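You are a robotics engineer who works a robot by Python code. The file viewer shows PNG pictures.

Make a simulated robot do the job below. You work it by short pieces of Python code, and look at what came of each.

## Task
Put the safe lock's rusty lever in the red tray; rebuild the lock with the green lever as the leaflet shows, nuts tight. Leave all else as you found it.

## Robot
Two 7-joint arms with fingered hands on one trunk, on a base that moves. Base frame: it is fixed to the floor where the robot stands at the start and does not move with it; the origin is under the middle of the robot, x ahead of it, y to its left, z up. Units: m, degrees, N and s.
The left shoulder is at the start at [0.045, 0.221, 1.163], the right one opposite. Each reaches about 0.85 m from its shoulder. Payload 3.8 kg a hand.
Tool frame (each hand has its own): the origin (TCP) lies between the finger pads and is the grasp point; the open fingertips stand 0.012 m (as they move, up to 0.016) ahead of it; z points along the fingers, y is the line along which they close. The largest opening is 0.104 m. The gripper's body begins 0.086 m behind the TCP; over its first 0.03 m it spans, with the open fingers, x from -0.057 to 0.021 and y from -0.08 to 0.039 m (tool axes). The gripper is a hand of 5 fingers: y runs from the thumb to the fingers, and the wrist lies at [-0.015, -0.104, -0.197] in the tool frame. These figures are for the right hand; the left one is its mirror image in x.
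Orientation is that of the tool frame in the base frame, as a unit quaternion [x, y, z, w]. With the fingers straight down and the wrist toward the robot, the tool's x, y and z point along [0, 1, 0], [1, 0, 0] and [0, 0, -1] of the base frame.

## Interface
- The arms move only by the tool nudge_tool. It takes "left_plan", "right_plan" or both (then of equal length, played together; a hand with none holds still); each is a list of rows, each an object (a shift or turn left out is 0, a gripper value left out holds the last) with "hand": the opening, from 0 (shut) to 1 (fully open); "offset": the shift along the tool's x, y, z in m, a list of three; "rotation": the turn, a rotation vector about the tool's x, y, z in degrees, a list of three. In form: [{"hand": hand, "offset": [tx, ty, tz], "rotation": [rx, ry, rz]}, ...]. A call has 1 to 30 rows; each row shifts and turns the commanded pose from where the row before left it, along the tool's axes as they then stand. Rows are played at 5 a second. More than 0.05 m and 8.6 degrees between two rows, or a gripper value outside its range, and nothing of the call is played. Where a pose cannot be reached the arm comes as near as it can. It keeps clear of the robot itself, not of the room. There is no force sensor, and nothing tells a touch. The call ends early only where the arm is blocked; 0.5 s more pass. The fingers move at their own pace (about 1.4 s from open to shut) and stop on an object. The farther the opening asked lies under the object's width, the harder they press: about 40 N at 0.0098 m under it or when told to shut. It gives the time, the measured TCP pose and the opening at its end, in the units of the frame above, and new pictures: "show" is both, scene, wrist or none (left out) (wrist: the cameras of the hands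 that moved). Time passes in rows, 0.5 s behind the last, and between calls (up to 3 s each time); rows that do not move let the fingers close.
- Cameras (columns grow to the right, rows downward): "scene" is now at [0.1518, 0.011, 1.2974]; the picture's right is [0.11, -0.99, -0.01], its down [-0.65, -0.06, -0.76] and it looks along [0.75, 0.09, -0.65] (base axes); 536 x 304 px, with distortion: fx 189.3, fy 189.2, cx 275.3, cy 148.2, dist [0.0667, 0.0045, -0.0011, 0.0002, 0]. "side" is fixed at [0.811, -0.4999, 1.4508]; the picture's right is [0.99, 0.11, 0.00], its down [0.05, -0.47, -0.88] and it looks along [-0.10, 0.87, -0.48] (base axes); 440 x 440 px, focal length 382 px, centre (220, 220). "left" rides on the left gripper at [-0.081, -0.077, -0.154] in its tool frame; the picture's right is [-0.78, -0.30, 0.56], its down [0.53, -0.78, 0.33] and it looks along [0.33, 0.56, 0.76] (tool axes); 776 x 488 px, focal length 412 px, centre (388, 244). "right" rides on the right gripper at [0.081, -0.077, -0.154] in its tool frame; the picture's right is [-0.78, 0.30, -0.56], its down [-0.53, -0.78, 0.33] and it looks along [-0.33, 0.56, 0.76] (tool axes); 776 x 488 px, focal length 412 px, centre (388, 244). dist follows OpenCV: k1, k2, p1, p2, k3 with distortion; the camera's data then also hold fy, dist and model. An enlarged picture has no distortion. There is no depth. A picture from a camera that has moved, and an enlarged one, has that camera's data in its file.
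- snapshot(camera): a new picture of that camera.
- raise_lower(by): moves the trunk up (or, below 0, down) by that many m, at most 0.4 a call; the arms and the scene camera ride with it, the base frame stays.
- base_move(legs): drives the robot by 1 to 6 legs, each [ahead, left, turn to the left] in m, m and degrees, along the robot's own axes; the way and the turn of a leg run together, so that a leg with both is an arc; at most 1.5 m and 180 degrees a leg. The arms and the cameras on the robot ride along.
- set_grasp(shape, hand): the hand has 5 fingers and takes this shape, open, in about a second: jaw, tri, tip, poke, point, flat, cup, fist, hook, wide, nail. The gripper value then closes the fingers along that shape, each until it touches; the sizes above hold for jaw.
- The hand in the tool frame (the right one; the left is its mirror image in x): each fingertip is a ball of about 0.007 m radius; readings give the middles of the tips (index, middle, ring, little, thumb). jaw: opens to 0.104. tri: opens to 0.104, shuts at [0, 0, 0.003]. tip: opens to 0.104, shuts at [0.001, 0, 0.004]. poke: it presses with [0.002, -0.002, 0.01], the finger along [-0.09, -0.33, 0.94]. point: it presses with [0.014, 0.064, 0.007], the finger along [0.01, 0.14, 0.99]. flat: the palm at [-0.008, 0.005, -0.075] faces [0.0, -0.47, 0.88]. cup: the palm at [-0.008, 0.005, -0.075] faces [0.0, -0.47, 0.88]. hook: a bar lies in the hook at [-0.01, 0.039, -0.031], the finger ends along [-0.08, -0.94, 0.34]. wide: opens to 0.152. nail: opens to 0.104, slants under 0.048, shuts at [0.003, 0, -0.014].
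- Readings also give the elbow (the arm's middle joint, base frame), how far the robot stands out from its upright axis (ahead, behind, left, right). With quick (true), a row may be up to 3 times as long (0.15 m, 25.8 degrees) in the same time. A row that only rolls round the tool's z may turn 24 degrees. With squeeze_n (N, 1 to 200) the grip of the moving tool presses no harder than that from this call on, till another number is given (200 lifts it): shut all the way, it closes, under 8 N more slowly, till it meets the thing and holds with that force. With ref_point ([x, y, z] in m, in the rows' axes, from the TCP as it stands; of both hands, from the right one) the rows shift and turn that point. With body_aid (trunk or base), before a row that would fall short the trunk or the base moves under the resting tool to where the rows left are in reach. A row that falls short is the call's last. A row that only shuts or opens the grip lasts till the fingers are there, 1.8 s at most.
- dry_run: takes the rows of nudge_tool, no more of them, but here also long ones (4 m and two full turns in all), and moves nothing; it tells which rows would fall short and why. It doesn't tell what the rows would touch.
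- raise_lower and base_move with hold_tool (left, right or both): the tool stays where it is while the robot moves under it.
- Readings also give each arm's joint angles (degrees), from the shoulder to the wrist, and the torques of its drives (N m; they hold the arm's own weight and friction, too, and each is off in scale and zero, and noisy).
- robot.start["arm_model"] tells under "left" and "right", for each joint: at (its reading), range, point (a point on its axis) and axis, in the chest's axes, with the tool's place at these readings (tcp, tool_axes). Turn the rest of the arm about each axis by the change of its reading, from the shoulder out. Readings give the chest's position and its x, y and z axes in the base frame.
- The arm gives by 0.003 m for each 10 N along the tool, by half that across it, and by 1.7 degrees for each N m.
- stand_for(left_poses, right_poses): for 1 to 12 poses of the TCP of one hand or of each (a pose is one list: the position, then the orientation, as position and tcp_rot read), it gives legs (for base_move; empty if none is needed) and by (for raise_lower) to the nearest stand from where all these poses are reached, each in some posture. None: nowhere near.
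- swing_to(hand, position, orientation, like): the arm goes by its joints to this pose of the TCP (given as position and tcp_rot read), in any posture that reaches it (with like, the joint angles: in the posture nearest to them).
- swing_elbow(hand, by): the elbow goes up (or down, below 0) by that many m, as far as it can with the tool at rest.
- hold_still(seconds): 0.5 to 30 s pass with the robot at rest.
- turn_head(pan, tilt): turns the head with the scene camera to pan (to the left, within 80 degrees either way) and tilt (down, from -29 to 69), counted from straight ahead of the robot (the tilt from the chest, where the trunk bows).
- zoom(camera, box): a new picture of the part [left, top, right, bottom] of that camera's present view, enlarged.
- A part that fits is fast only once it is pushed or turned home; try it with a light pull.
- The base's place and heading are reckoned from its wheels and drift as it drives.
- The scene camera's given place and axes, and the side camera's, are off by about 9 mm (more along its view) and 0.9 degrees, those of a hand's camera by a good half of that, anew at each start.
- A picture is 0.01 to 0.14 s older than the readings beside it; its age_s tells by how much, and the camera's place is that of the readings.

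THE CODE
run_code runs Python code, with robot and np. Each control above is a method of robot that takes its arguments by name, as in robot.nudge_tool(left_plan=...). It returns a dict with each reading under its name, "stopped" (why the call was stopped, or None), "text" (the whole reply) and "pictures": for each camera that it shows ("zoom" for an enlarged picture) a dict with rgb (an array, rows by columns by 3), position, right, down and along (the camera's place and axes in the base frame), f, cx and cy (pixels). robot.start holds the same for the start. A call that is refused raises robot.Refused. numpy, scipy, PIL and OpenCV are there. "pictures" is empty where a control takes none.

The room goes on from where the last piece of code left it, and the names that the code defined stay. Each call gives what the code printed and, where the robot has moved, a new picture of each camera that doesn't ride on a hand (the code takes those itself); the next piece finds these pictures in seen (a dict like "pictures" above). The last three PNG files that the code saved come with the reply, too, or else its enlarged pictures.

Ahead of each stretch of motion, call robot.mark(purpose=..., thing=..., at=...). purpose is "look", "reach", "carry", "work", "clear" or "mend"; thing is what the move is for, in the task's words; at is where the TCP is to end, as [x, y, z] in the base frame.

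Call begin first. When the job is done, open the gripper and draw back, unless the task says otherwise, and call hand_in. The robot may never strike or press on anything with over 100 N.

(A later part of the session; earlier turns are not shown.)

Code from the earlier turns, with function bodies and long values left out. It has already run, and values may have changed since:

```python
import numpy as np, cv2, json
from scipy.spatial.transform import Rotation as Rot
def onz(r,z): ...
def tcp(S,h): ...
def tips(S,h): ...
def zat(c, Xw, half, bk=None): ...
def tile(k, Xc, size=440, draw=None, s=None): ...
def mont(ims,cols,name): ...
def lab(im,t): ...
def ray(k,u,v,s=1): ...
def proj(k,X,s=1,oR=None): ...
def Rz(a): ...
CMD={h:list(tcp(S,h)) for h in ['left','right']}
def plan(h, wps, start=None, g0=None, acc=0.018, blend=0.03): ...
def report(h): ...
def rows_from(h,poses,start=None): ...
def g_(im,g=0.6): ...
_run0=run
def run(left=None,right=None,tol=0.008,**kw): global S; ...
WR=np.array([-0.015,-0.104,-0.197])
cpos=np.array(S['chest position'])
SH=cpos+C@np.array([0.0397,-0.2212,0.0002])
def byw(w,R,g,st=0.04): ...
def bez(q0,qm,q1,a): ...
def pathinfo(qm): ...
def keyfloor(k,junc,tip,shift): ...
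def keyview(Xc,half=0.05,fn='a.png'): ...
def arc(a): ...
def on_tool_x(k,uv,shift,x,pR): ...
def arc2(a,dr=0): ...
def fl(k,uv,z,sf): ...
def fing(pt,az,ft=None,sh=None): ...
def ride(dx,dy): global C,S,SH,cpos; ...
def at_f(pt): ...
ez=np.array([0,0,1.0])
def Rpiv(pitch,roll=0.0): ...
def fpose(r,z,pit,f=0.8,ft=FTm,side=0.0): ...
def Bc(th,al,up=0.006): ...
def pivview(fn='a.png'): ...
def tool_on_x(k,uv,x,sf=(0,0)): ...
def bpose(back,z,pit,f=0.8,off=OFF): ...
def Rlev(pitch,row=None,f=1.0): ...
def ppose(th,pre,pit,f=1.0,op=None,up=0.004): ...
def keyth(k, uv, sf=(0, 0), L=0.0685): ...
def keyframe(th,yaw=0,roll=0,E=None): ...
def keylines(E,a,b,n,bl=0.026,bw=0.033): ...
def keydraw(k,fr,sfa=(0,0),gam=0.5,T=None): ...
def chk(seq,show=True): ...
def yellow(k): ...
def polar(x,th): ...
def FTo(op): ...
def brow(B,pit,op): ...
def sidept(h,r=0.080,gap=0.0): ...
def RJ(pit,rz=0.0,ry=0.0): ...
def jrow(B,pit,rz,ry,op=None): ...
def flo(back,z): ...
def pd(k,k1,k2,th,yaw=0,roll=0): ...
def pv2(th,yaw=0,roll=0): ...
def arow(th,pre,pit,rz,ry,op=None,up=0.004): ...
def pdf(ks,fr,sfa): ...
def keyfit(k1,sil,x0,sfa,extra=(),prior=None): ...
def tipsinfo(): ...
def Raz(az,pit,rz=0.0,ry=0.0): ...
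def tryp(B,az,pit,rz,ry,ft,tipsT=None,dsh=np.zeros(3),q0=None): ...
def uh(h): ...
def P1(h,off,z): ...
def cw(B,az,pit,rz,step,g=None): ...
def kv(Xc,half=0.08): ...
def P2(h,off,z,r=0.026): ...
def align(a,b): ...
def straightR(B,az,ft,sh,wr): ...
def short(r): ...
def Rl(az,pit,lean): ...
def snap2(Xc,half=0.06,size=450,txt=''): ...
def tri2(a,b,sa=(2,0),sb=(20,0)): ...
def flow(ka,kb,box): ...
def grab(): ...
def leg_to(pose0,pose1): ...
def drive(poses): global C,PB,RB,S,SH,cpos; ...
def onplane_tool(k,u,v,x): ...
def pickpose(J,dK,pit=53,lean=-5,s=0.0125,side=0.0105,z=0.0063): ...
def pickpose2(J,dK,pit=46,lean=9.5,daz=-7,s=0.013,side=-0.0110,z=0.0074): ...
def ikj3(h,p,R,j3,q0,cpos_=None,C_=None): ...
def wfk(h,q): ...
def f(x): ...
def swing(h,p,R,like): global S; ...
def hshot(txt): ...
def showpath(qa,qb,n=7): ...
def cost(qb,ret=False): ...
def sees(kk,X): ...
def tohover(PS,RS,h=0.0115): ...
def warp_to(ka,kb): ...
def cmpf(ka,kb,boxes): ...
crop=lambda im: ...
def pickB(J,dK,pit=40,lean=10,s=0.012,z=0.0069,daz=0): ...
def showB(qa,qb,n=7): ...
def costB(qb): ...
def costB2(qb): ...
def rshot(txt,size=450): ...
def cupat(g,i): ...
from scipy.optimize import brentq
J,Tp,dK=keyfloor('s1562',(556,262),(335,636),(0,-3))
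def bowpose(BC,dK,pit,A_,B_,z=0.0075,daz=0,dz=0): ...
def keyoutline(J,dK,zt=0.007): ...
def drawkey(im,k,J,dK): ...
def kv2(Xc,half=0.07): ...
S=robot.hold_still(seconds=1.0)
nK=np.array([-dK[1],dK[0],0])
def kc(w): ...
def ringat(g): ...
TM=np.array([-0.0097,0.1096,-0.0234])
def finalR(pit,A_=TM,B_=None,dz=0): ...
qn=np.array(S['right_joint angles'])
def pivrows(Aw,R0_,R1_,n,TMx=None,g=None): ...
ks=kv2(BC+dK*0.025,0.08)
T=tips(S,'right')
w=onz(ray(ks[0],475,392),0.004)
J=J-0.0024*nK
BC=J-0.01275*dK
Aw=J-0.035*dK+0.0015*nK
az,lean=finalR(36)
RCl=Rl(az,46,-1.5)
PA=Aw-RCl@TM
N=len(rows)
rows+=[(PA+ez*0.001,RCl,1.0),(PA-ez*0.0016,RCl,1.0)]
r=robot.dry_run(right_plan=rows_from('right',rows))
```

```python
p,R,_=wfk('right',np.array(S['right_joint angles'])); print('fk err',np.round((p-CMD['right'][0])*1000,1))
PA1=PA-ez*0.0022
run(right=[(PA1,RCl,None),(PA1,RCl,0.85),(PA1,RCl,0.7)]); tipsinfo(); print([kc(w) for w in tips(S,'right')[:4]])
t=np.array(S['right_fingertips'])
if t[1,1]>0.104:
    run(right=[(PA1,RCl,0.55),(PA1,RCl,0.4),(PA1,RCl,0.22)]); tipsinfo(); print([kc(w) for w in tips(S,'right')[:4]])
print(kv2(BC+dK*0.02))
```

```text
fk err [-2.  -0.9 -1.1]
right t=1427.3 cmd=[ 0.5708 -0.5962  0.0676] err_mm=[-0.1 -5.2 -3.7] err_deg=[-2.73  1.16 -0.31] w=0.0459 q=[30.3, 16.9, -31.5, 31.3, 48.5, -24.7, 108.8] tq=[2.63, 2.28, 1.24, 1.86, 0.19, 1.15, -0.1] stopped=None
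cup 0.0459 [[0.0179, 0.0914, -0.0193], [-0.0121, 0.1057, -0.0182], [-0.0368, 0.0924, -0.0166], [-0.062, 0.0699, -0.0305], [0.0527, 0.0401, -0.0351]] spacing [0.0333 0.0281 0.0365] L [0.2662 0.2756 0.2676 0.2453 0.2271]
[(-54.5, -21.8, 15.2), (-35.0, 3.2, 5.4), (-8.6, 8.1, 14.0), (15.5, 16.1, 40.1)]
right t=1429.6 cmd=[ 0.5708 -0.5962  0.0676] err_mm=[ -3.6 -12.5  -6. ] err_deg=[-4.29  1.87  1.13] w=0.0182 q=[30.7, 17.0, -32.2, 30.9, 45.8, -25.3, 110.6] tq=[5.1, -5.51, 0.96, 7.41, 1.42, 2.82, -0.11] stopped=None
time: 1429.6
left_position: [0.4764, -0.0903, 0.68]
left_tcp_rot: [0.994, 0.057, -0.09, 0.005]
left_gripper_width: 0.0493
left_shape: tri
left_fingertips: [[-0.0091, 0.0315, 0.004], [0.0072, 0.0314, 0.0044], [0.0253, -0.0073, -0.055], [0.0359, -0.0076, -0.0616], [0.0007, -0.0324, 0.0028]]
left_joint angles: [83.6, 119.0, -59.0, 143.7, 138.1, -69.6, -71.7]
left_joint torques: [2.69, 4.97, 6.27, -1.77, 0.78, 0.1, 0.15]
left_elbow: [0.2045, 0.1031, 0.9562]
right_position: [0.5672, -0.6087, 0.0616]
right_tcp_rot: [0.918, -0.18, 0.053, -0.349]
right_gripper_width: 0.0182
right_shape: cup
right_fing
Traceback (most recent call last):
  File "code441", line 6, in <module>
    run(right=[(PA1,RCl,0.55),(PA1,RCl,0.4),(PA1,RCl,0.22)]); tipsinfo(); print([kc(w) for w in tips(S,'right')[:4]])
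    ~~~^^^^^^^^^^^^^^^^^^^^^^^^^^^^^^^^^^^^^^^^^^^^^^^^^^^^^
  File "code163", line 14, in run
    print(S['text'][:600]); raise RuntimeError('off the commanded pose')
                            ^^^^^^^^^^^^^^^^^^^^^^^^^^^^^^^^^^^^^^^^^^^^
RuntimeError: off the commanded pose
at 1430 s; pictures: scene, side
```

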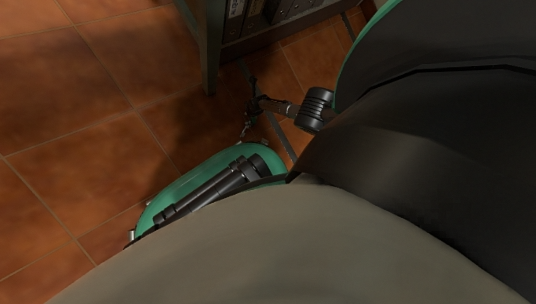

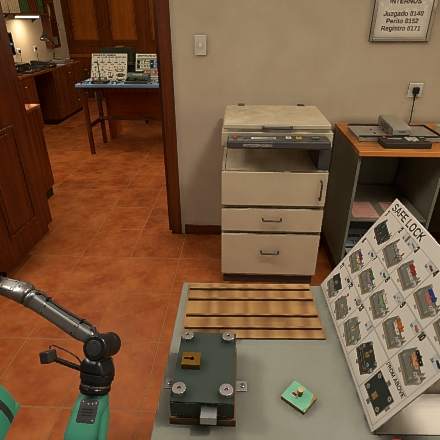

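```python
tipsinfo(); print([kc(w) for w in tips(S,'right')[:4]])
print(kv2(BC+dK*0.02))
```

```text
cup 0.0182 [[0.0152, 0.0699, -0.0048], [-0.0127, 0.0993, -0.0125], [-0.0354, 0.069, -0.0033], [-0.0578, 0.052, -0.0191], [0.0527, 0.0401, -0.0351]] spacing [0.0413 0.039  0.0323] L [0.2609 0.2745 0.2605 0.2405 0.2271]
[(-43.9, -34.6, 18.6), (-36.7, 4.0, 5.8), (-1.7, -6.5, 19.5), (17.3, 4.3, 43.3)]
['s1584', 'r1586']
at 1430 s; pictures: a.png
```

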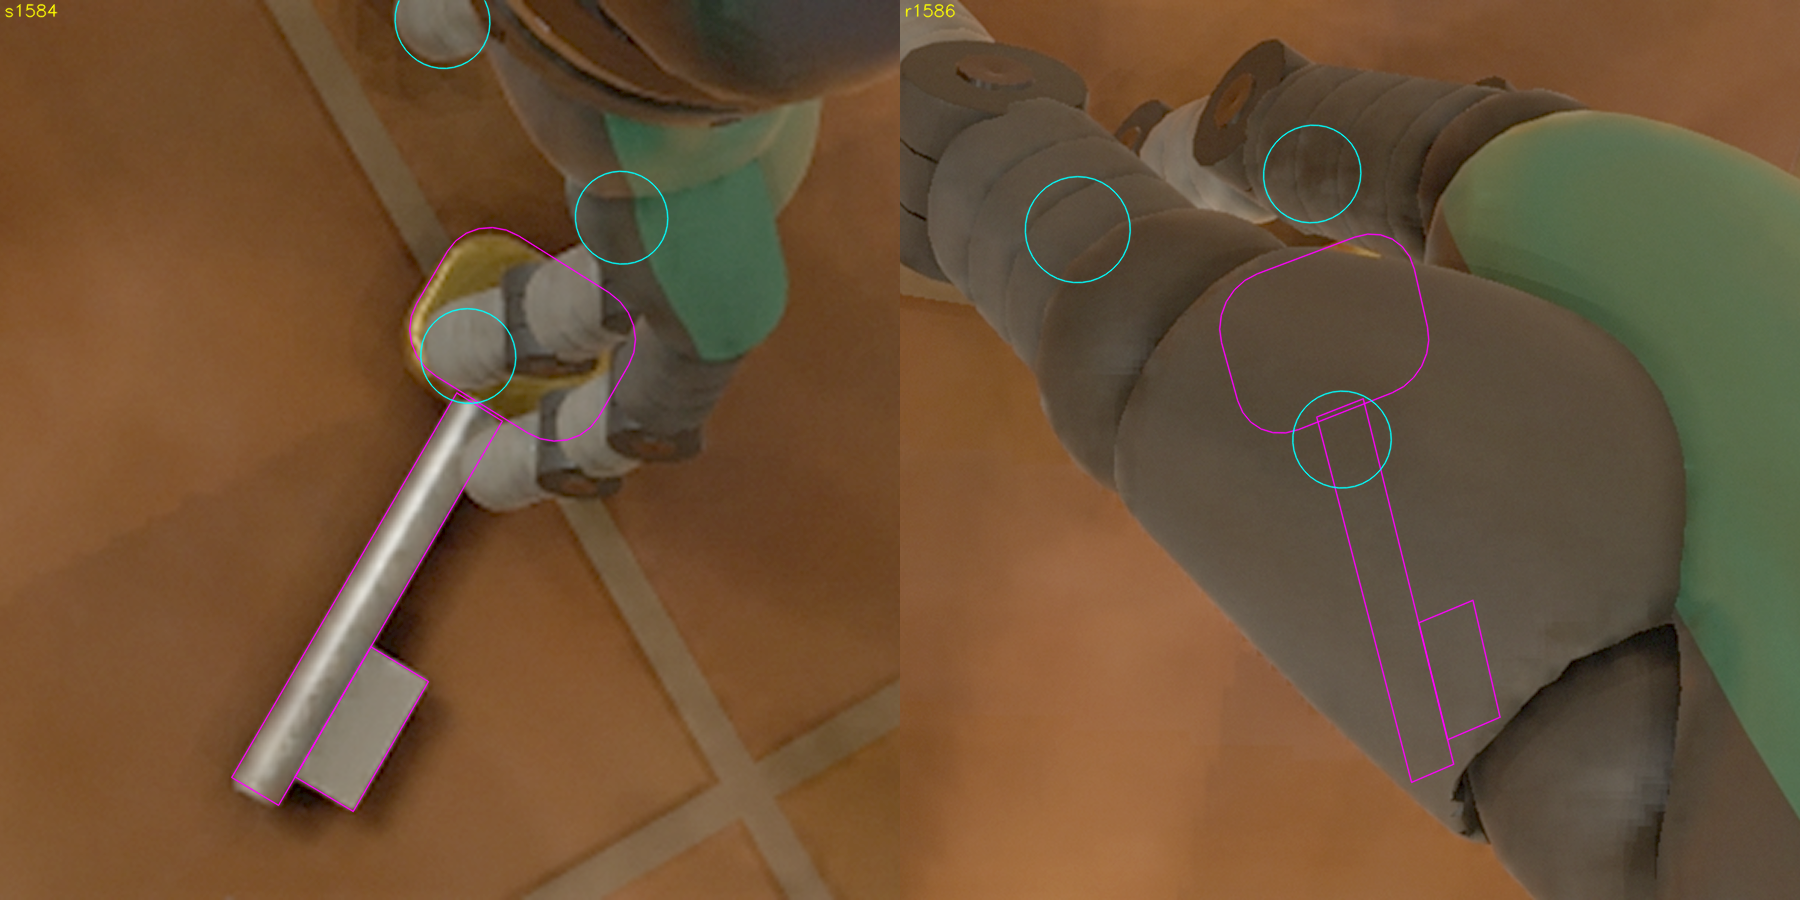

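```python
run(right=[(PA1,RCl,0.22)]*2,squeeze_n=6,tol=0.02) if False else None
_run0(right=[(PA1,RCl,0.22)]*2,squeeze_n=6); tipsinfo(); print([kc(w) for w in tips(S,'right')[:4]])
S=robot.hold_still(seconds=0.8); report('right'); tipsinfo(); print([kc(w) for w in tips(S,'right')[:4]])
```

```text
right t=1430.7 cmd=[ 0.5708 -0.5962  0.0676] err_mm=[ 0.1  0.2 -1.7] err_deg=[-0.43  0.04  0.  ] w=0.0131 q=[29.3, 17.1, -30.3, 32.1, 54.2, -23.7, 102.3] tq=[1.79, 4.94, 2.96, 2.52, -0.03, 0.16, 0.06] stopped=None
cup 0.0131 [[0.0152, 0.0699, -0.0048], [-0.0092, 0.0777, 0.0024], [-0.034, 0.0706, -0.0031], [-0.0579, 0.0519, -0.0201], [0.0543, 0.0402, -0.0354]] spacing [0.0266 0.0264 0.0348] L [0.2609 0.2698 0.2616 0.2397 0.2274]
[(-32.7, -46.6, 19.0), (-12.6, -32.4, 9.0), (8.2, -19.3, 18.5), (27.9, -6.8, 44.3)]
right t=1431.5 cmd=[ 0.5708 -0.5962  0.0676] err_mm=[-0.2 -0.2 -1.5] err_deg=[-0.33  0.02  0.01] w=0.0131 q=[29.2, 17.1, -30.3, 32.1, 54.5, -23.7, 102.0] tq=[2.46, 4.21, 2.33, 1.79, -0.1, 0.07, 0.09] stopped=None
cup 0.0131 [[0.0152, 0.0699, -0.0048], [-0.0092, 0.0777, 0.0024], [-0.034, 0.0706, -0.0031], [-0.0579, 0.0519, -0.0201], [0.0543, 0.0402, -0.0354]] spacing [0.0266 0.0264 0.0348] L [0.2609 0.2698 0.2616 0.2397 0.2274]
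[(-32.8, -46.2, 19.1), (-12.7, -32.0, 9.1), (8.1, -18.8, 18.6), (27.8, -6.4, 44.4)]
at 1431 s; pictures: scene, side
```

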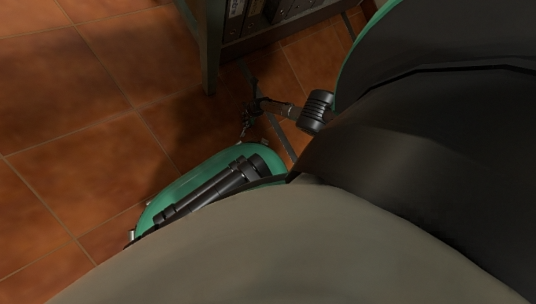

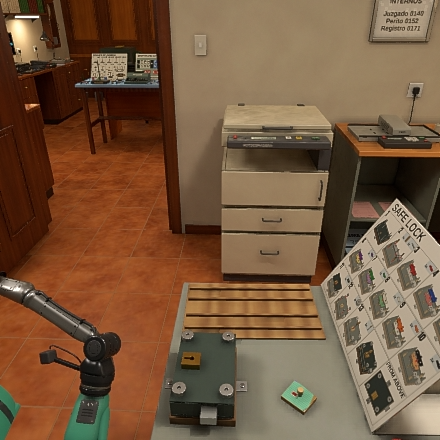

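```python
ks=kv2(BC+dK*0.02,0.1); print(ks)
```

```text
['s1588', 'r1590']
at 1431 s; pictures: a.png
```

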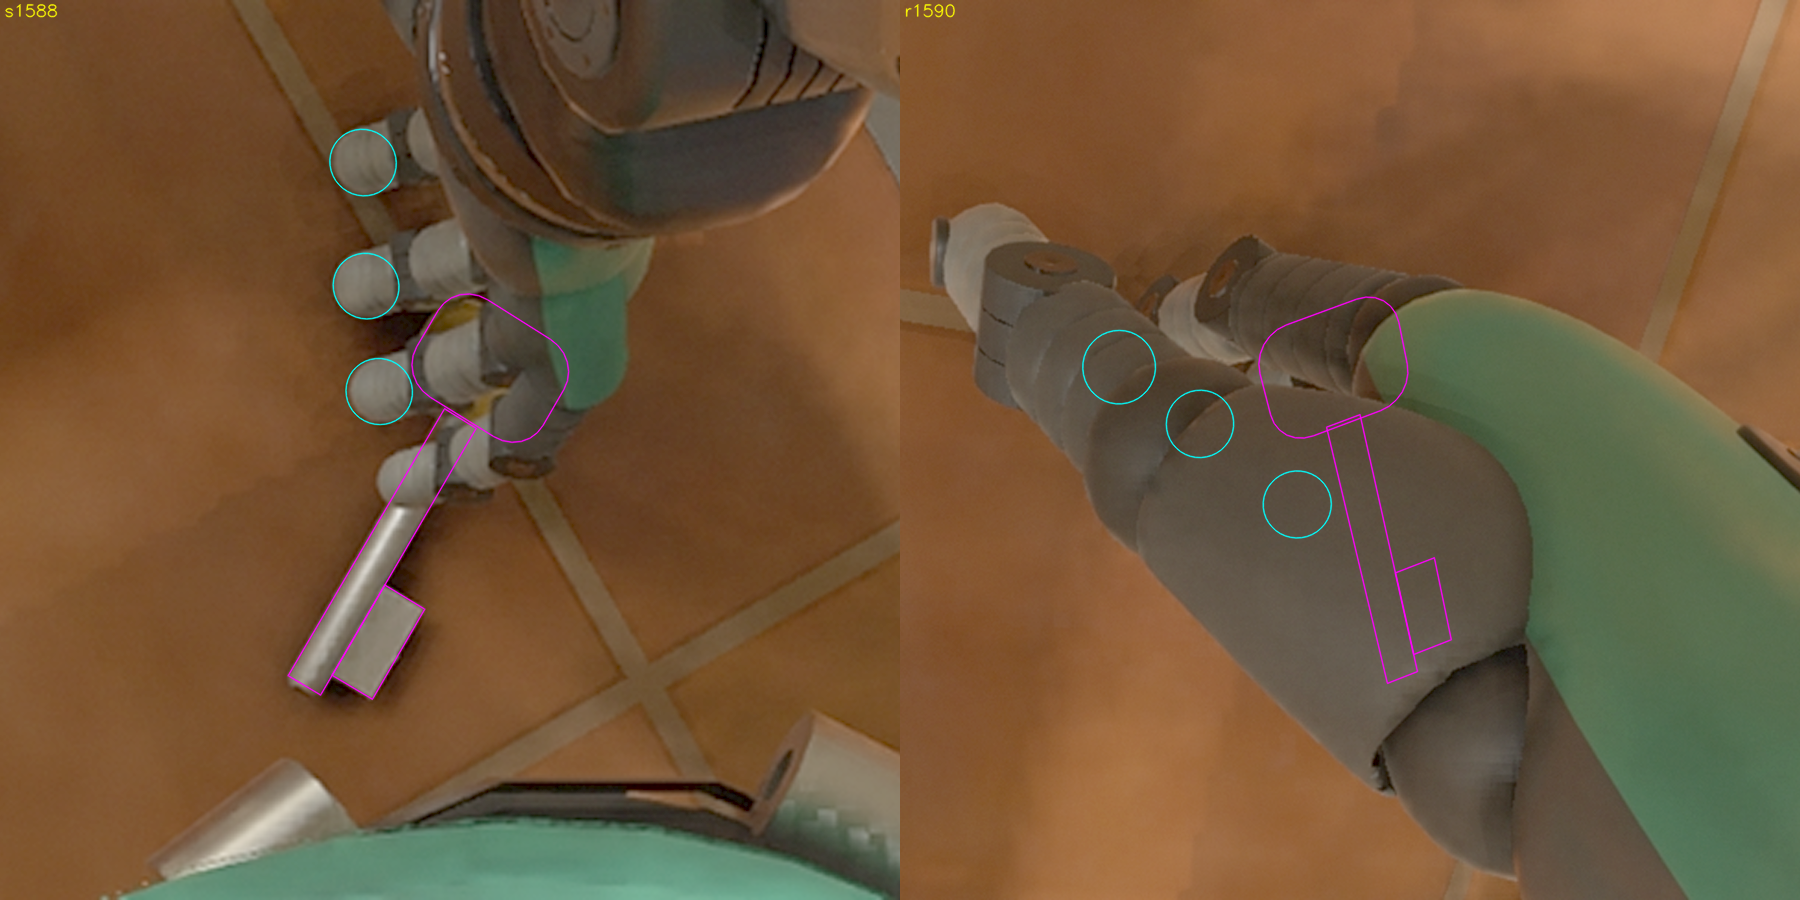

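```python
PA2=PA-ez*0.0032
up=PA+ez*0.005
_run0(right=[(PA+ez*0.003,RCl,0.22),(up,RCl,0.45),(up,RCl+0,0.7),(up+ez*1e-4,RCl,1.0),(up,RCl,1.0),(PA+ez*0.002,RCl,1.0),(PA-ez*0.001,RCl,1.0),(PA2,RCl,1.0)],squeeze_n=8); tipsinfo(); print([kc(w) for w in tips(S,'right')[:4]])
_run0(right=[(PA2,RCl,0.6)],squeeze_n=8); tipsinfo(); print([kc(w) for w in tips(S,'right')[:4]])
t=np.array(S['right_fingertips'])
if t[1,1]>0.102:
    _run0(right=[(PA2,RCl,0.22)],squeeze_n=8); tipsinfo(); print([kc(w) for w in tips(S,'right')[:4]])
print(kv2(BC+dK*0.02))
```

```text
right t=1434.1 cmd=[ 0.5708 -0.5962  0.0666] err_mm=[ 2.1 -1.5 -2.3] err_deg=[-1.48  0.56 -0.1 ] w=0.0597 q=[30.4, 16.5, -30.7, 30.6, 51.9, -24.0, 104.7] tq=[0.46, 5.73, 1.83, -1.56, -0.46, 0.24, -0.06] stopped=None
cup 0.0597 [[0.0196, 0.099, -0.0283], [-0.0109, 0.1081, -0.0216], [-0.0378, 0.1008, -0.0273], [-0.0639, 0.0762, -0.0388], [0.0543, 0.0402, -0.0354]] spacing [0.0325 0.0284 0.0377] L [0.2662 0.2753 0.2669 0.2447 0.2274]
[(-60.3, -18.2, 14.7), (-35.9, 0.7, 4.4), (-13.3, 14.8, 14.2), (13.1, 21.3, 40.3)]
right t=1439.3 cmd=[ 0.5708 -0.5962  0.0666] err_mm=[ 1.5 -4.3 -2.2] err_deg=[-2.44  1.27 -0.13] w=0.0409 q=[31.0, 16.5, -31.3, 30.1, 49.9, -24.6, 107.0] tq=[1.17, 3.7, 1.73, 0.43, -0.11, 0.93, -0.03] stopped=None
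cup 0.0409 [[0.0179, 0.0863, -0.0136], [-0.012, 0.1056, -0.0172], [-0.0367, 0.0877, -0.0136], [-0.0605, 0.0632, -0.026], [0.045, 0.0462, -0.0369]] spacing [0.0358 0.0307 0.0363] L [0.2663 0.2762 0.2662 0.2434 0.2276]
[(-50.3, -30.2, 14.7), (-34.7, 0.5, 5.0), (-5.8, 1.5, 15.3), (18.5, 6.8, 41.9)]
right t=1444.8 cmd=[ 0.5708 -0.5962  0.0666] err_mm=[ 2.2 -3.4 -3.1] err_deg=[-2.36  0.93 -0.28] w=0.0287 q=[31.0, 16.4, -31.3, 30.1, 49.7, -24.3, 107.2] tq=[1.23, 5.18, 1.65, -0.1, -0.44, 0.68, 0.0] stopped=None
cup 0.0287 [[0.0179, 0.0863, -0.0136], [-0.0115, 0.1065, -0.0177], [-0.0312, 0.0393, 0.0034], [-0.0605, 0.0632, -0.026], [0.045, 0.0462, -0.0369]] spacing [0.0359 0.0731 0.0479] L [0.2663 0.2765 0.2469 0.2434 0.2276]
[(-49.9, -31.4, 13.6), (-35.2, -0.2, 3.4), (16.1, -41.9, 34.8), (19.0, 5.6, 40.4)]
['s1592', 'r1594']
at 1445 s; pictures: scene, side, a.png
```

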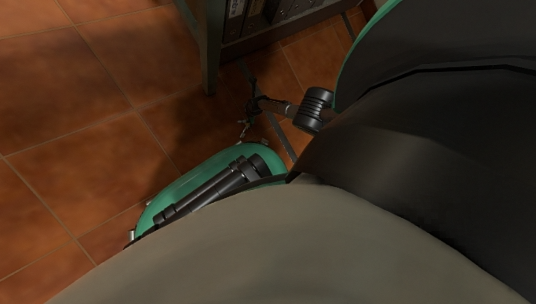

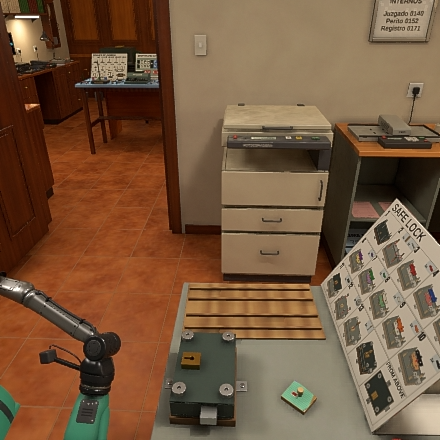

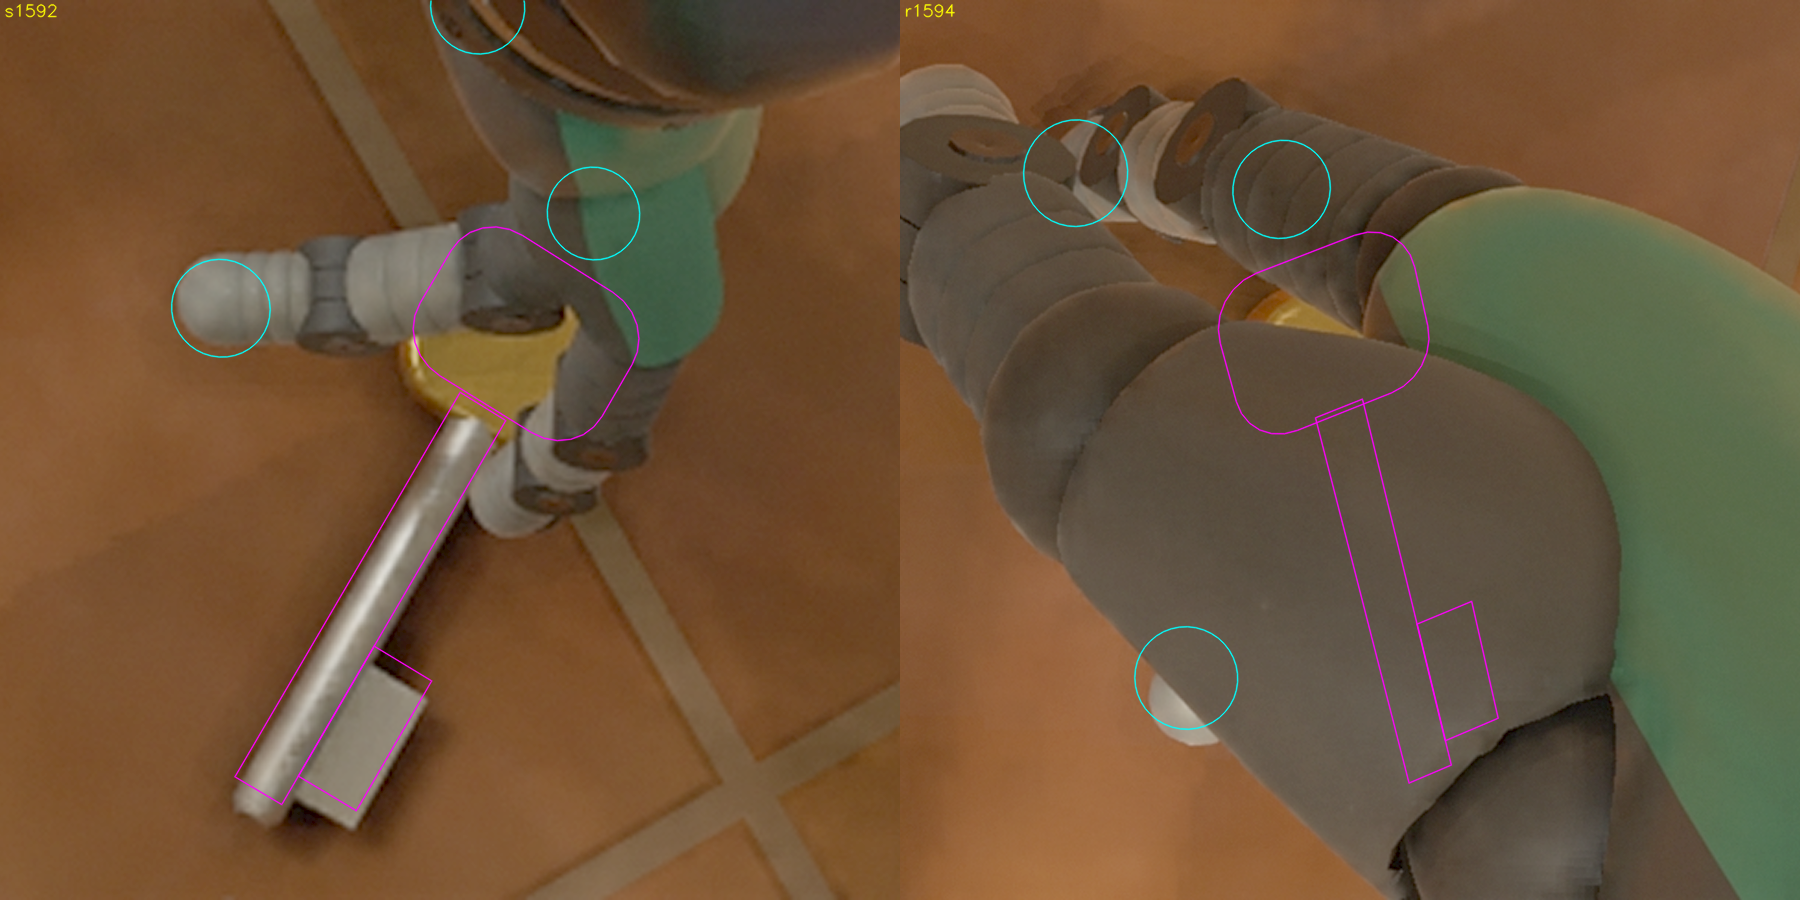

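```python
J0,dK0,nK0=J.copy(),dK.copy(),nK.copy()
J=J0+0.003*dK0-0.0011*nK0; dK=Rz(1.9)@dK0; nK=np.array([-dK[1],dK[0],0]); BC=J-0.01275*dK
TM2=np.array([-0.0115,0.1062,-0.0176])
p0,R0=CMD['right']; V0=p0+R0@TM2; Act=tips(S,'right')[1]; print('virtual',kc(V0),'actual',kc(Act))
u_=uh(70); l_=uh(160)
Ac=Act+0.0017*l_+0.0012*u_
Bn=J+0.007*dK-0.011*nK; sp=np.linalg.norm((Bn-Ac)[:2]); gB=brentq(lambda g:np.linalg.norm(ringat(g)-TM)-sp,0.05,0.8)
azAB=np.degrees(np.arctan2(*(Bn-Ac)[[1,0]])); az,lean=finalR(37); RF=Rl(az,37,lean)
V1=V0+0.0017*l_+0.0*u_; V1[2]=V0[2]+0.0003
print('sp',sp,'gB',gB,'az',az,'lean',lean,'reach',np.linalg.norm(V1-RF@TM+RF@WR-SH),np.round(ikj3('right',V1-RF@TM,RF,-25,qn)[0]))
rv_=Rot.from_matrix(RF@R0.T).as_rotvec(); rows=[]; n=9
for i in range(1,n+1):
    f=i/n; f=0.75*f+0.25*(0.5-0.5*np.cos(np.pi*f)); R=Rot.from_rotvec(rv_*f).as_matrix()@R0
    rows.append((V0+(V1-V0)*f-R@(TM2+(TM-TM2)*f),R,None))
r=robot.dry_run(right_plan=rows_from('right',rows)); print(short(r)); assert short(r)=='OK'
_run0(right=rows); tipsinfo(); print([kc(w) for w in tips(S,'right')[:4]])
p,R=tcp(S,'right'); print('ring path',[kc(p+R@ringat(g)) for g in (0.02,0.2,0.3,0.4,0.5)])
print(kv2(BC+dK*0.02))
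```

```text
virtual (-32.8, -0.6, 2.8) actual (-38.1, 2.1, 3.4)
sp 0.04500929511781437 gB 0.31842674874704247 az 72.16463365760184 lean 14.95018048359224 reach 0.6156830633348962 [ 25.   7. -25.  29. -34. -13. 174.]
OK
right t=1449.6 cmd=[ 0.5523 -0.5728  0.0512] err_mm=[-1.2 -1.9  1.7] err_deg=[-0.77  0.6   0.16] w=0.0223 q=[23.1, 1.4, -2.5, 30.3, -33.1, -11.8, 149.7] tq=[0.93, -1.6, 0.79, 2.62, -0.04, 0.99, 0.17] stopped=None
cup 0.0223 [[0.0179, 0.0863, -0.0136], [-0.008, 0.1094, -0.0215], [-0.0283, 0.0094, -0.0046], [-0.0605, 0.0632, -0.026], [0.045, 0.0462, -0.0369]] spacing [0.0356 0.1034 0.0663] L [0.2663 0.2764 0.2237 0.2434 0.2276]
[(-37.6, -32.0, 18.9), (-33.6, 0.7, 5.4), (46.6, -51.9, 44.0), (34.0, 9.2, 22.0)]
ring path [(22.4, -27.4, 11.7), (13.9, -15.9, 7.0), (10.9, -11.0, 6.0), (7.7, -6.1, 5.5), (4.7, -1.8, 5.9)]
['s1596', 'r1598']
at 1450 s; pictures: scene, side, a.png
```

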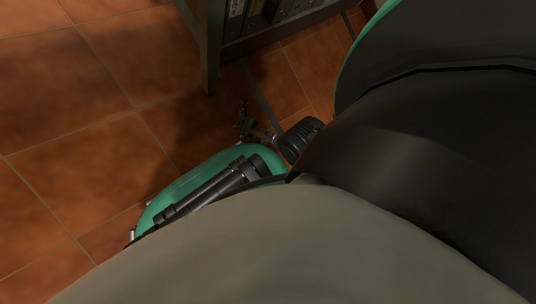

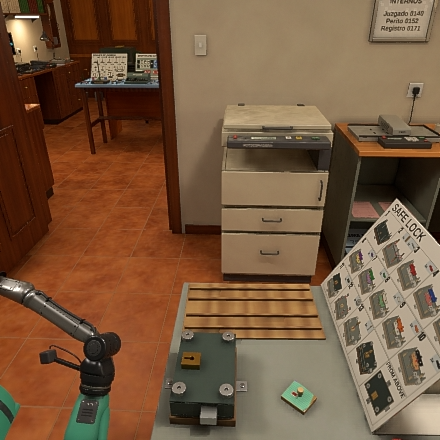

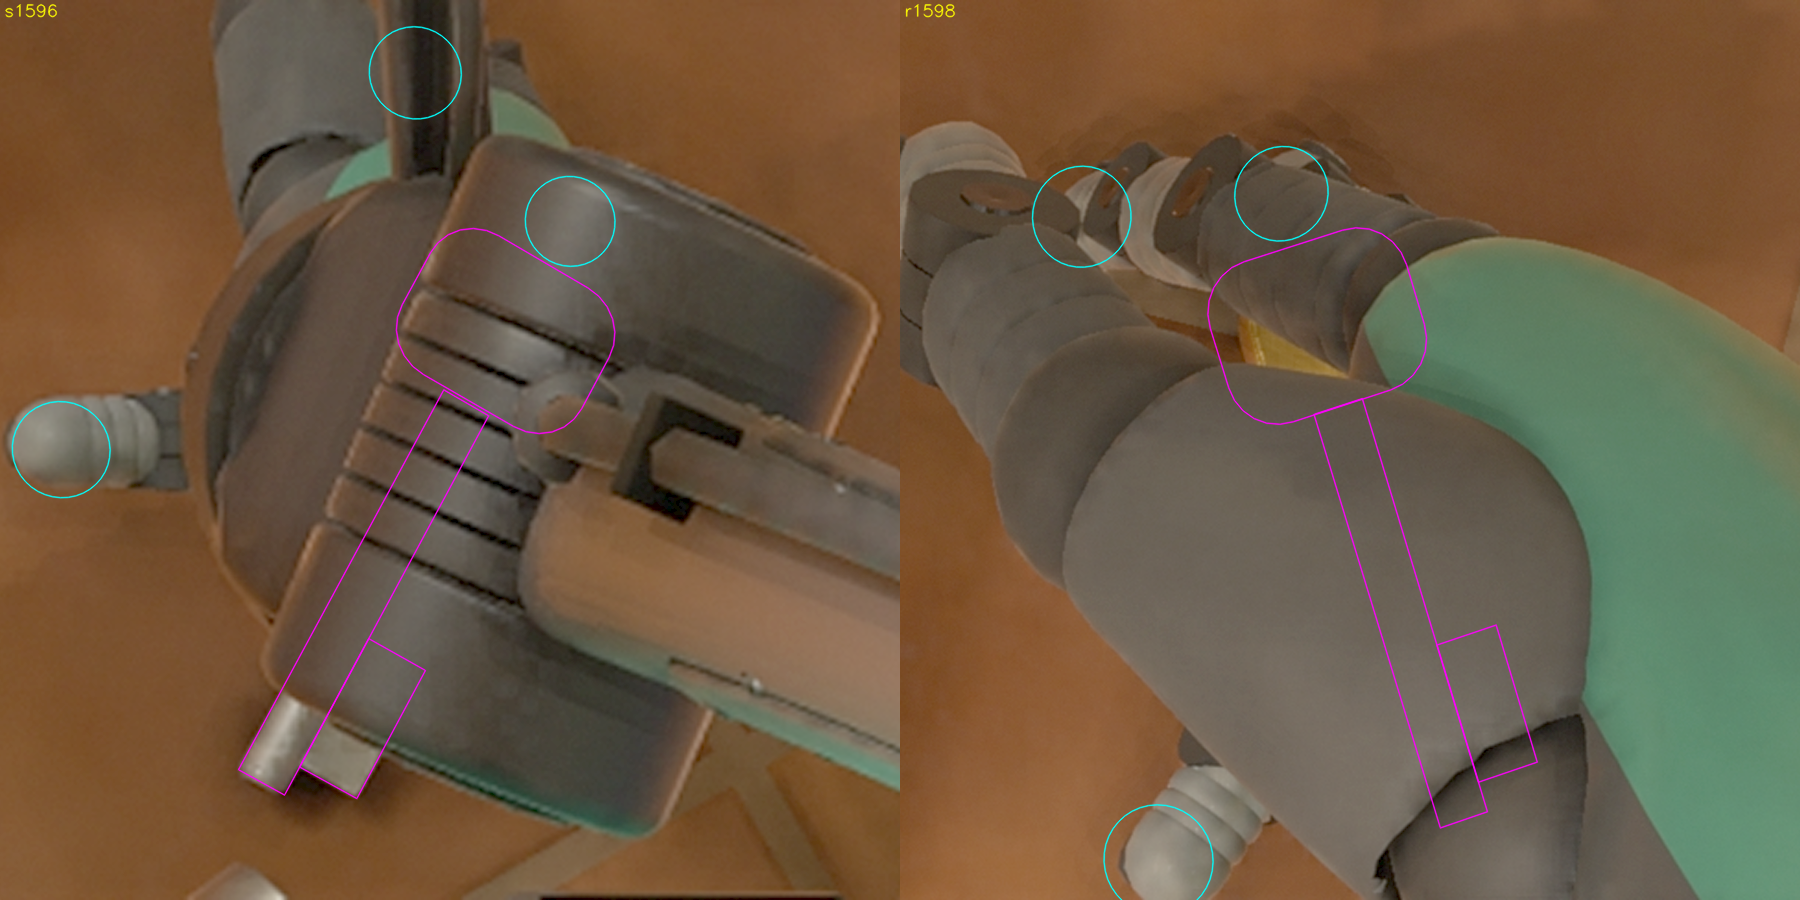

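```python
pF,RF=CMD['right']
_run0(right=[(pF,RF,0.75)]); tipsinfo(); print([kc(w) for w in tips(S,'right')[:4]])
print(kv2(BC+dK*0.02))
```

```text
right t=1453.9 cmd=[ 0.5523 -0.5728  0.0512] err_mm=[ 1.4 -1.4  3.8] err_deg=[-2.23  1.12 -0.19] w=0.0429 q=[22.2, 0.5, -1.4, 32.8, -35.3, -14.9, 150.3] tq=[-0.62, 3.73, 3.14, -0.81, 0.04, -0.74, 0.26] stopped=None
cup 0.0429 [[0.019, 0.0932, -0.0204], [-0.0089, 0.0949, -0.0091], [-0.0365, 0.0948, -0.0215], [-0.0636, 0.0706, -0.0335], [0.0541, 0.0404, -0.0342]] spacing [0.0301 0.0303 0.0383] L [0.2669 0.2737 0.2661 0.2441 0.2283]
[(-45.3, -26.1, 25.0), (-23.0, -15.1, 8.1), (-4.1, 8.4, 11.1), (29.4, 17.8, 27.1)]
['s1600', 'r1602']
at 1454 s; pictures: scene, side, a.png
```

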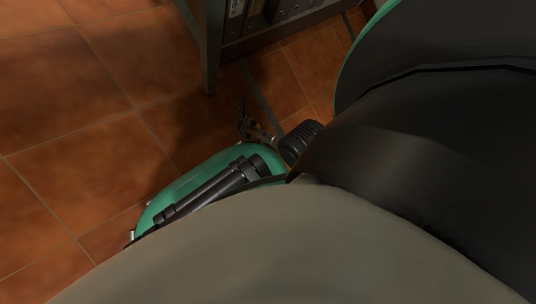

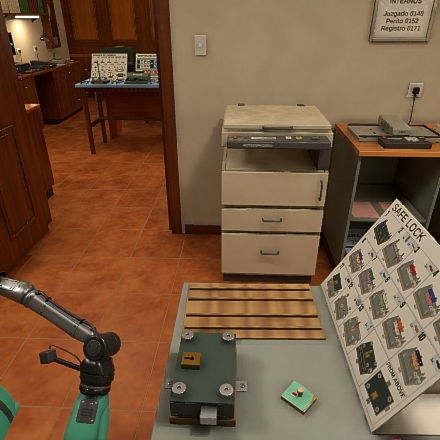

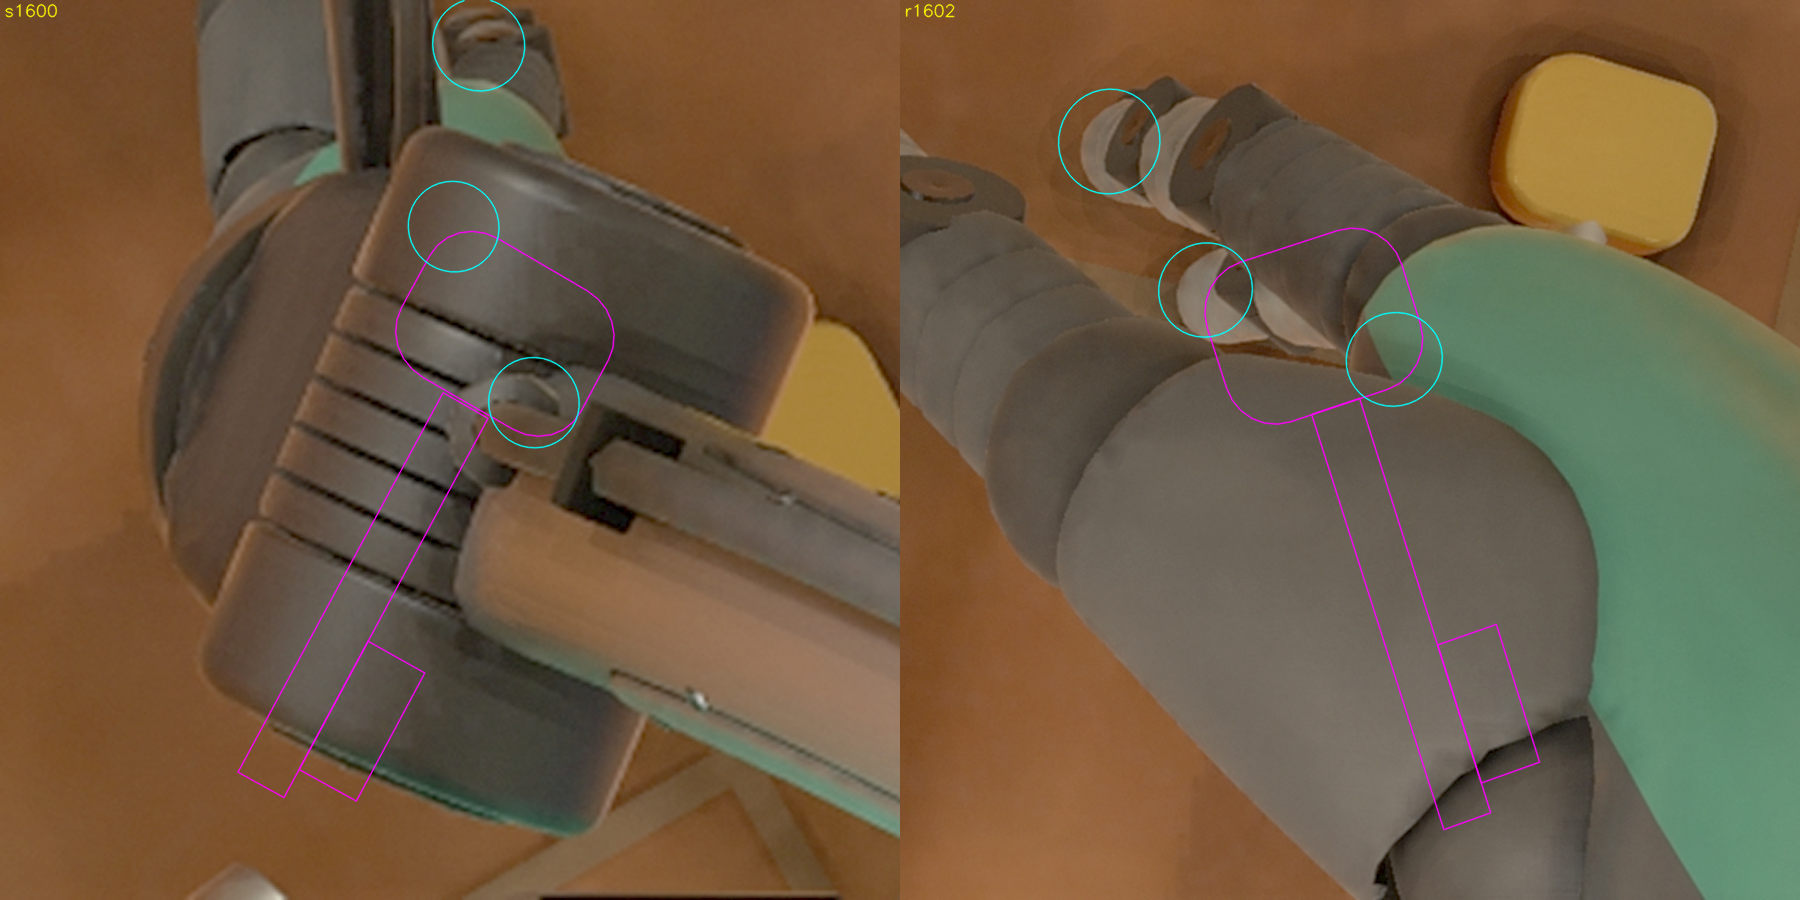

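```python
pF,RF=CMD['right']
run(right=[(pF+ez*0.004,RF,0.75),(pF+ez*0.012,RF,0.88),(pF+ez*0.02,RF,1.0)],squeeze_n=200); tipsinfo(); print([kc(w) for w in tips(S,'right')[:4]])
Xk=BC+nK*0.045+dK*0.0
ks=kv2(Xk,0.11); print(ks)
def forcefrom(q,dT,ptool,w=(0.6,0.6,0.6,0.4,0.12,0.12,0.08)):
    q=np.array(q,float); p,R,_=wfk('right',q); x=p+R@ptool; Jm=[]
    for i in range(7):
        q2=q.copy(); q2[i]+=0.01; p2,R2,_=wfk('right',q2); Jm.append((p2+R2@ptool-x)/np.radians(0.01))
    Jm=np.array(Jm); W=1/np.array(w); F=np.linalg.lstsq(Jm*W[:,None],-np.array(dT)*W,rcond=None)[0]
    return np.round(F,1),np.round(R.T@F,1),np.round(Jm@F+dT,2)
T0=np.array([2.3,4.2,2.4,2.3,-0.07,0.15,0.07])
for nm,q,T in (('B1',[30.3,16.9,-31.5,31.3,48.5,-24.7,108.8],[2.63,2.28,1.24,1.86,0.19,1.15,-0.1]),('B2',[30.7,17.0,-32.2,30.9,45.8,-25.3,110.6],[5.1,-5.51,0.96,7.41,1.42,2.82,-0.11]),
               ('C0',[30.4,16.5,-30.7,30.6,51.9,-24.0,104.7],[0.46,5.73,1.83,-1.56,-0.46,0.24,-0.06]),('C1',[31.0,16.5,-31.3,30.1,49.9,-24.6,107.0],[1.17,3.7,1.73,0.43,-0.11,0.93,-0.03]),('C2',[31.0,16.4,-31.3,30.1,49.7,-24.3,107.2],[1.23,5.18,1.65,-0.1,-0.44,0.68,0.0])):
    print(nm,forcefrom(q,np.array(T)-T0,TM))
```

```text
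right t=1455.0 cmd=[ 0.5523 -0.5728  0.0712] err_mm=[-1.3 -1.7 -0. ] err_deg=[0.04 0.29 0.1 ] w=0.0584 q=[16.0, 6.3, -12.1, 45.1, -19.7, -18.8, 146.9] tq=[0.21, 2.13, 1.31, 3.89, -0.27, 0.32, 0.02] stopped=None
cup 0.0584 [[0.02, 0.0978, -0.0282], [-0.0099, 0.1098, -0.0241], [-0.038, 0.1, -0.0264], [-0.0649, 0.0764, -0.0387], [0.0541, 0.0404, -0.0342]] spacing [0.0325 0.0298 0.0378] L [0.2654 0.275  0.2669 0.2451 0.2283]
[(-48.7, -18.6, 41.2), (-32.2, 3.0, 23.5), (-5.1, 15.7, 23.8), (27.3, 26.2, 40.3)]
['s1604', 'r1606']
B1 (array([-2.6, -0. , 21. ]), array([ -3. , -13.5, -16. ]), array([ 0.69,  0.23, -0.79, -0.36,  0.1 ,  0.01,  0.02]))
B2 (array([-7.3, -8.7, 34.1]), array([ -4.6, -14.4, -32.6]), array([-0.3 ,  1.11, -0.46,  0.23,  0.17,  0.12,  0.17]))
C0 (array([ 0.6,  4.6, 16.6]), array([ -1.6, -14.9,  -8.7]), array([ 1.32, -0.54, -0.36, -0.75, -0.  , -0.07, -0.06]))
C1 (array([-1.5,  2.2, 22.3]), array([ -2.9, -16.4, -15.2]), array([ 0.64, -0.04, -0.33, -0.38,  0.04,  0.03,  0.07]))
C2 (array([-0.8,  3.7, 16.6]), array([ -2.6, -13.6,  -9.9]), array([ 0.73, -0.37, -0.65, -0.38, -0.07,  0.01,  0.08]))
at 1455 s; pictures: scene, side, a.png
```

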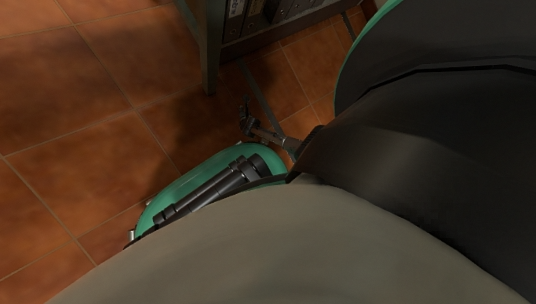

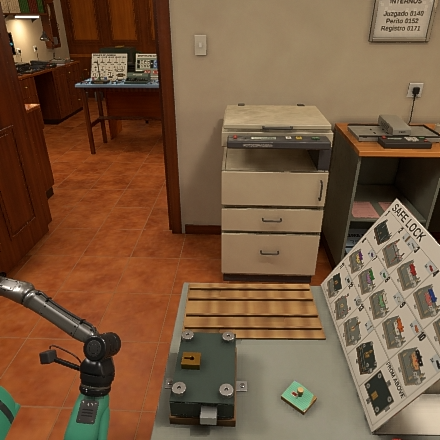

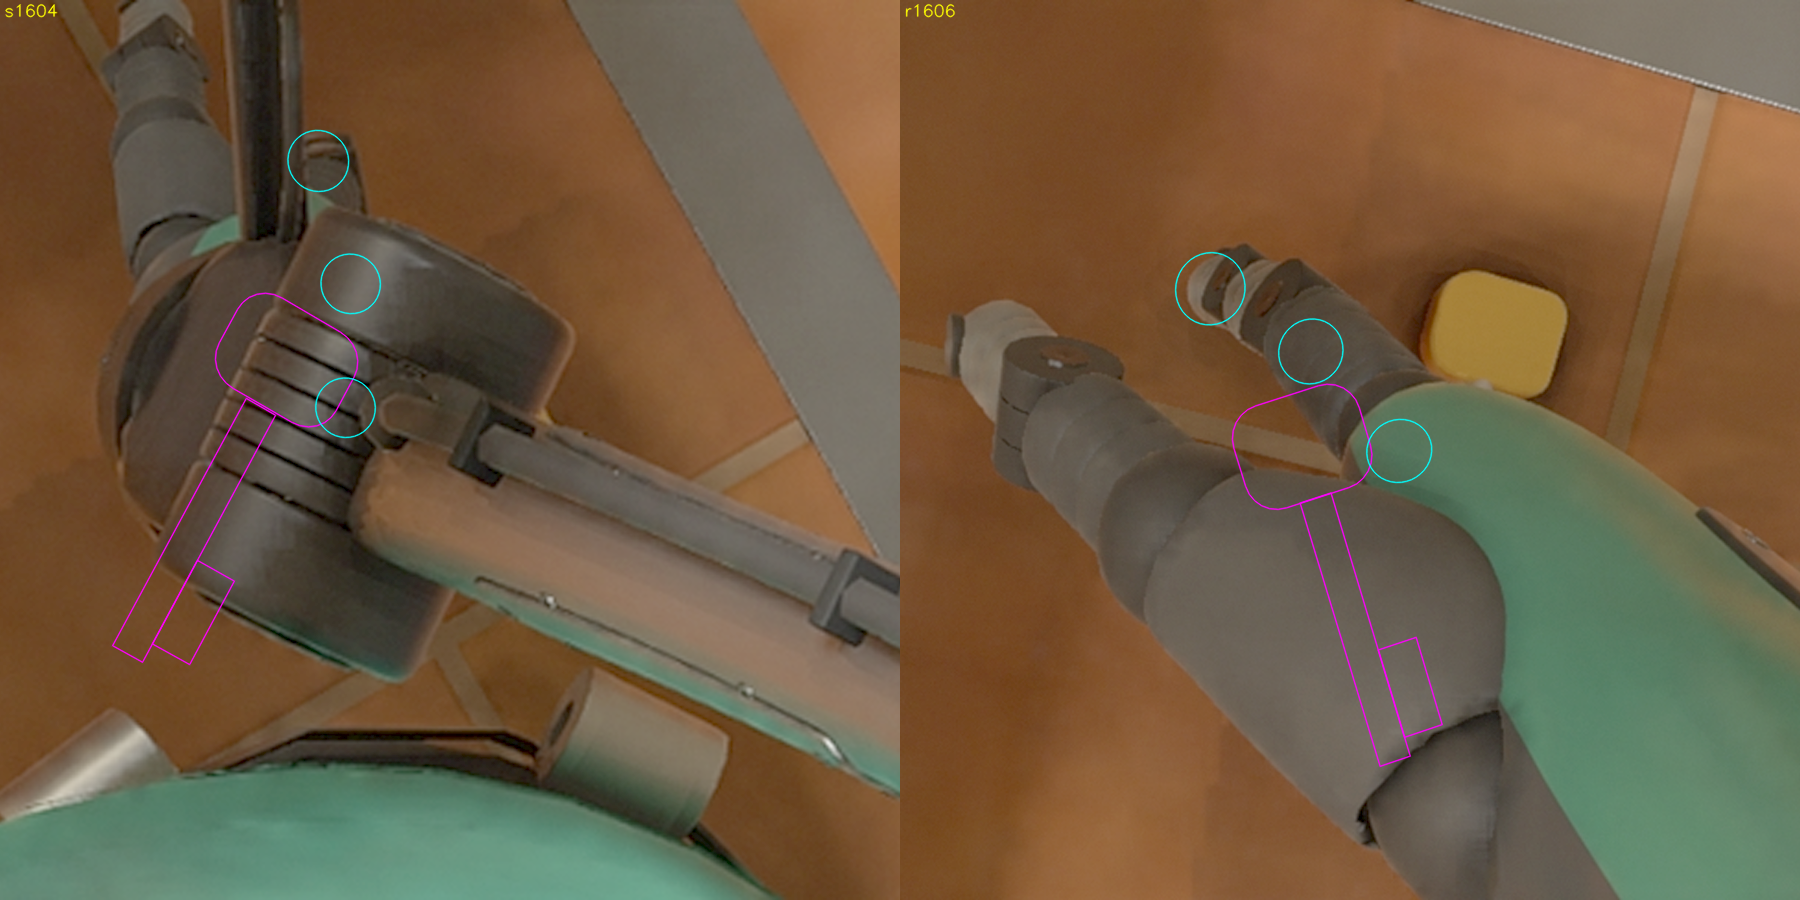

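```python
def bowfit(k,pts,junc,z=0.0068):
    W=[onz(ray(k,u-900,v),z) for u,v in pts]; Jw=onz(ray(k,junc[0]-900,junc[1]),0.007)
    return W,Jw
W,Jw=bowfit('r1602',[(1580,55),(1695,88),(1716,125),(1698,215),(1650,250),(1530,212),(1506,170),(1526,85)],(1590,228))
W=np.array(W); c=W.mean(0); print(np.round(W,4).tolist(),c,Jw)
for a_,b_ in ((0,1),(5,4),(2,3),(7,6)): e=W[b_]-W[a_]; print(round(np.degrees(np.arctan2(e[1],e[0])),1),round(np.linalg.norm(e),4))
k=zat('right',c,0.03); im=np.ascontiguousarray(g_(tile(k,None,900),0.55)); lab(im,k)
e=W[3]-W[2]+W[6]-W[7]; hd=np.degrees(np.arctan2(e[1],e[0])); print('heading',hd)
dK=uh(hd); nK=np.array([-dK[1],dK[0],0]); BC=c.copy(); BC[2]=0.004; J=BC+0.01275*dK
drawkey(im,k,J,dK)
k2=zat('scene',J+0.02*dK,0.08); im2=np.ascontiguousarray(g_(tile(k2,None,900),0.55)); lab(im2,k2); drawkey(im2,k2,J,dK)
mont([im2,im],2,'a.png'); print(k2,k,J,SH)
```

```text
[[0.4854, -0.7068, 0.0068], [0.4662, -0.7076, 0.0068], [0.4613, -0.7032, 0.0068], [0.46, -0.689, 0.0068], [0.4659, -0.6815, 0.0068], [0.486, -0.6814, 0.0068], [0.4916, -0.6864, 0.0068], [0.4923, -0.6998, 0.0068]] [ 0.4761 -0.6944  0.0068] [ 0.4762 -0.6818  0.007 ]
-177.6 0.0192
-179.6 0.0202
95.2 0.0143
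93.1 0.0134
heading 94.17333443538193
s1610 r1608 [ 0.4752 -0.6817  0.004 ] [ 0.385  -0.5885  0.8691]
at 1455 s; pictures: a.png
```

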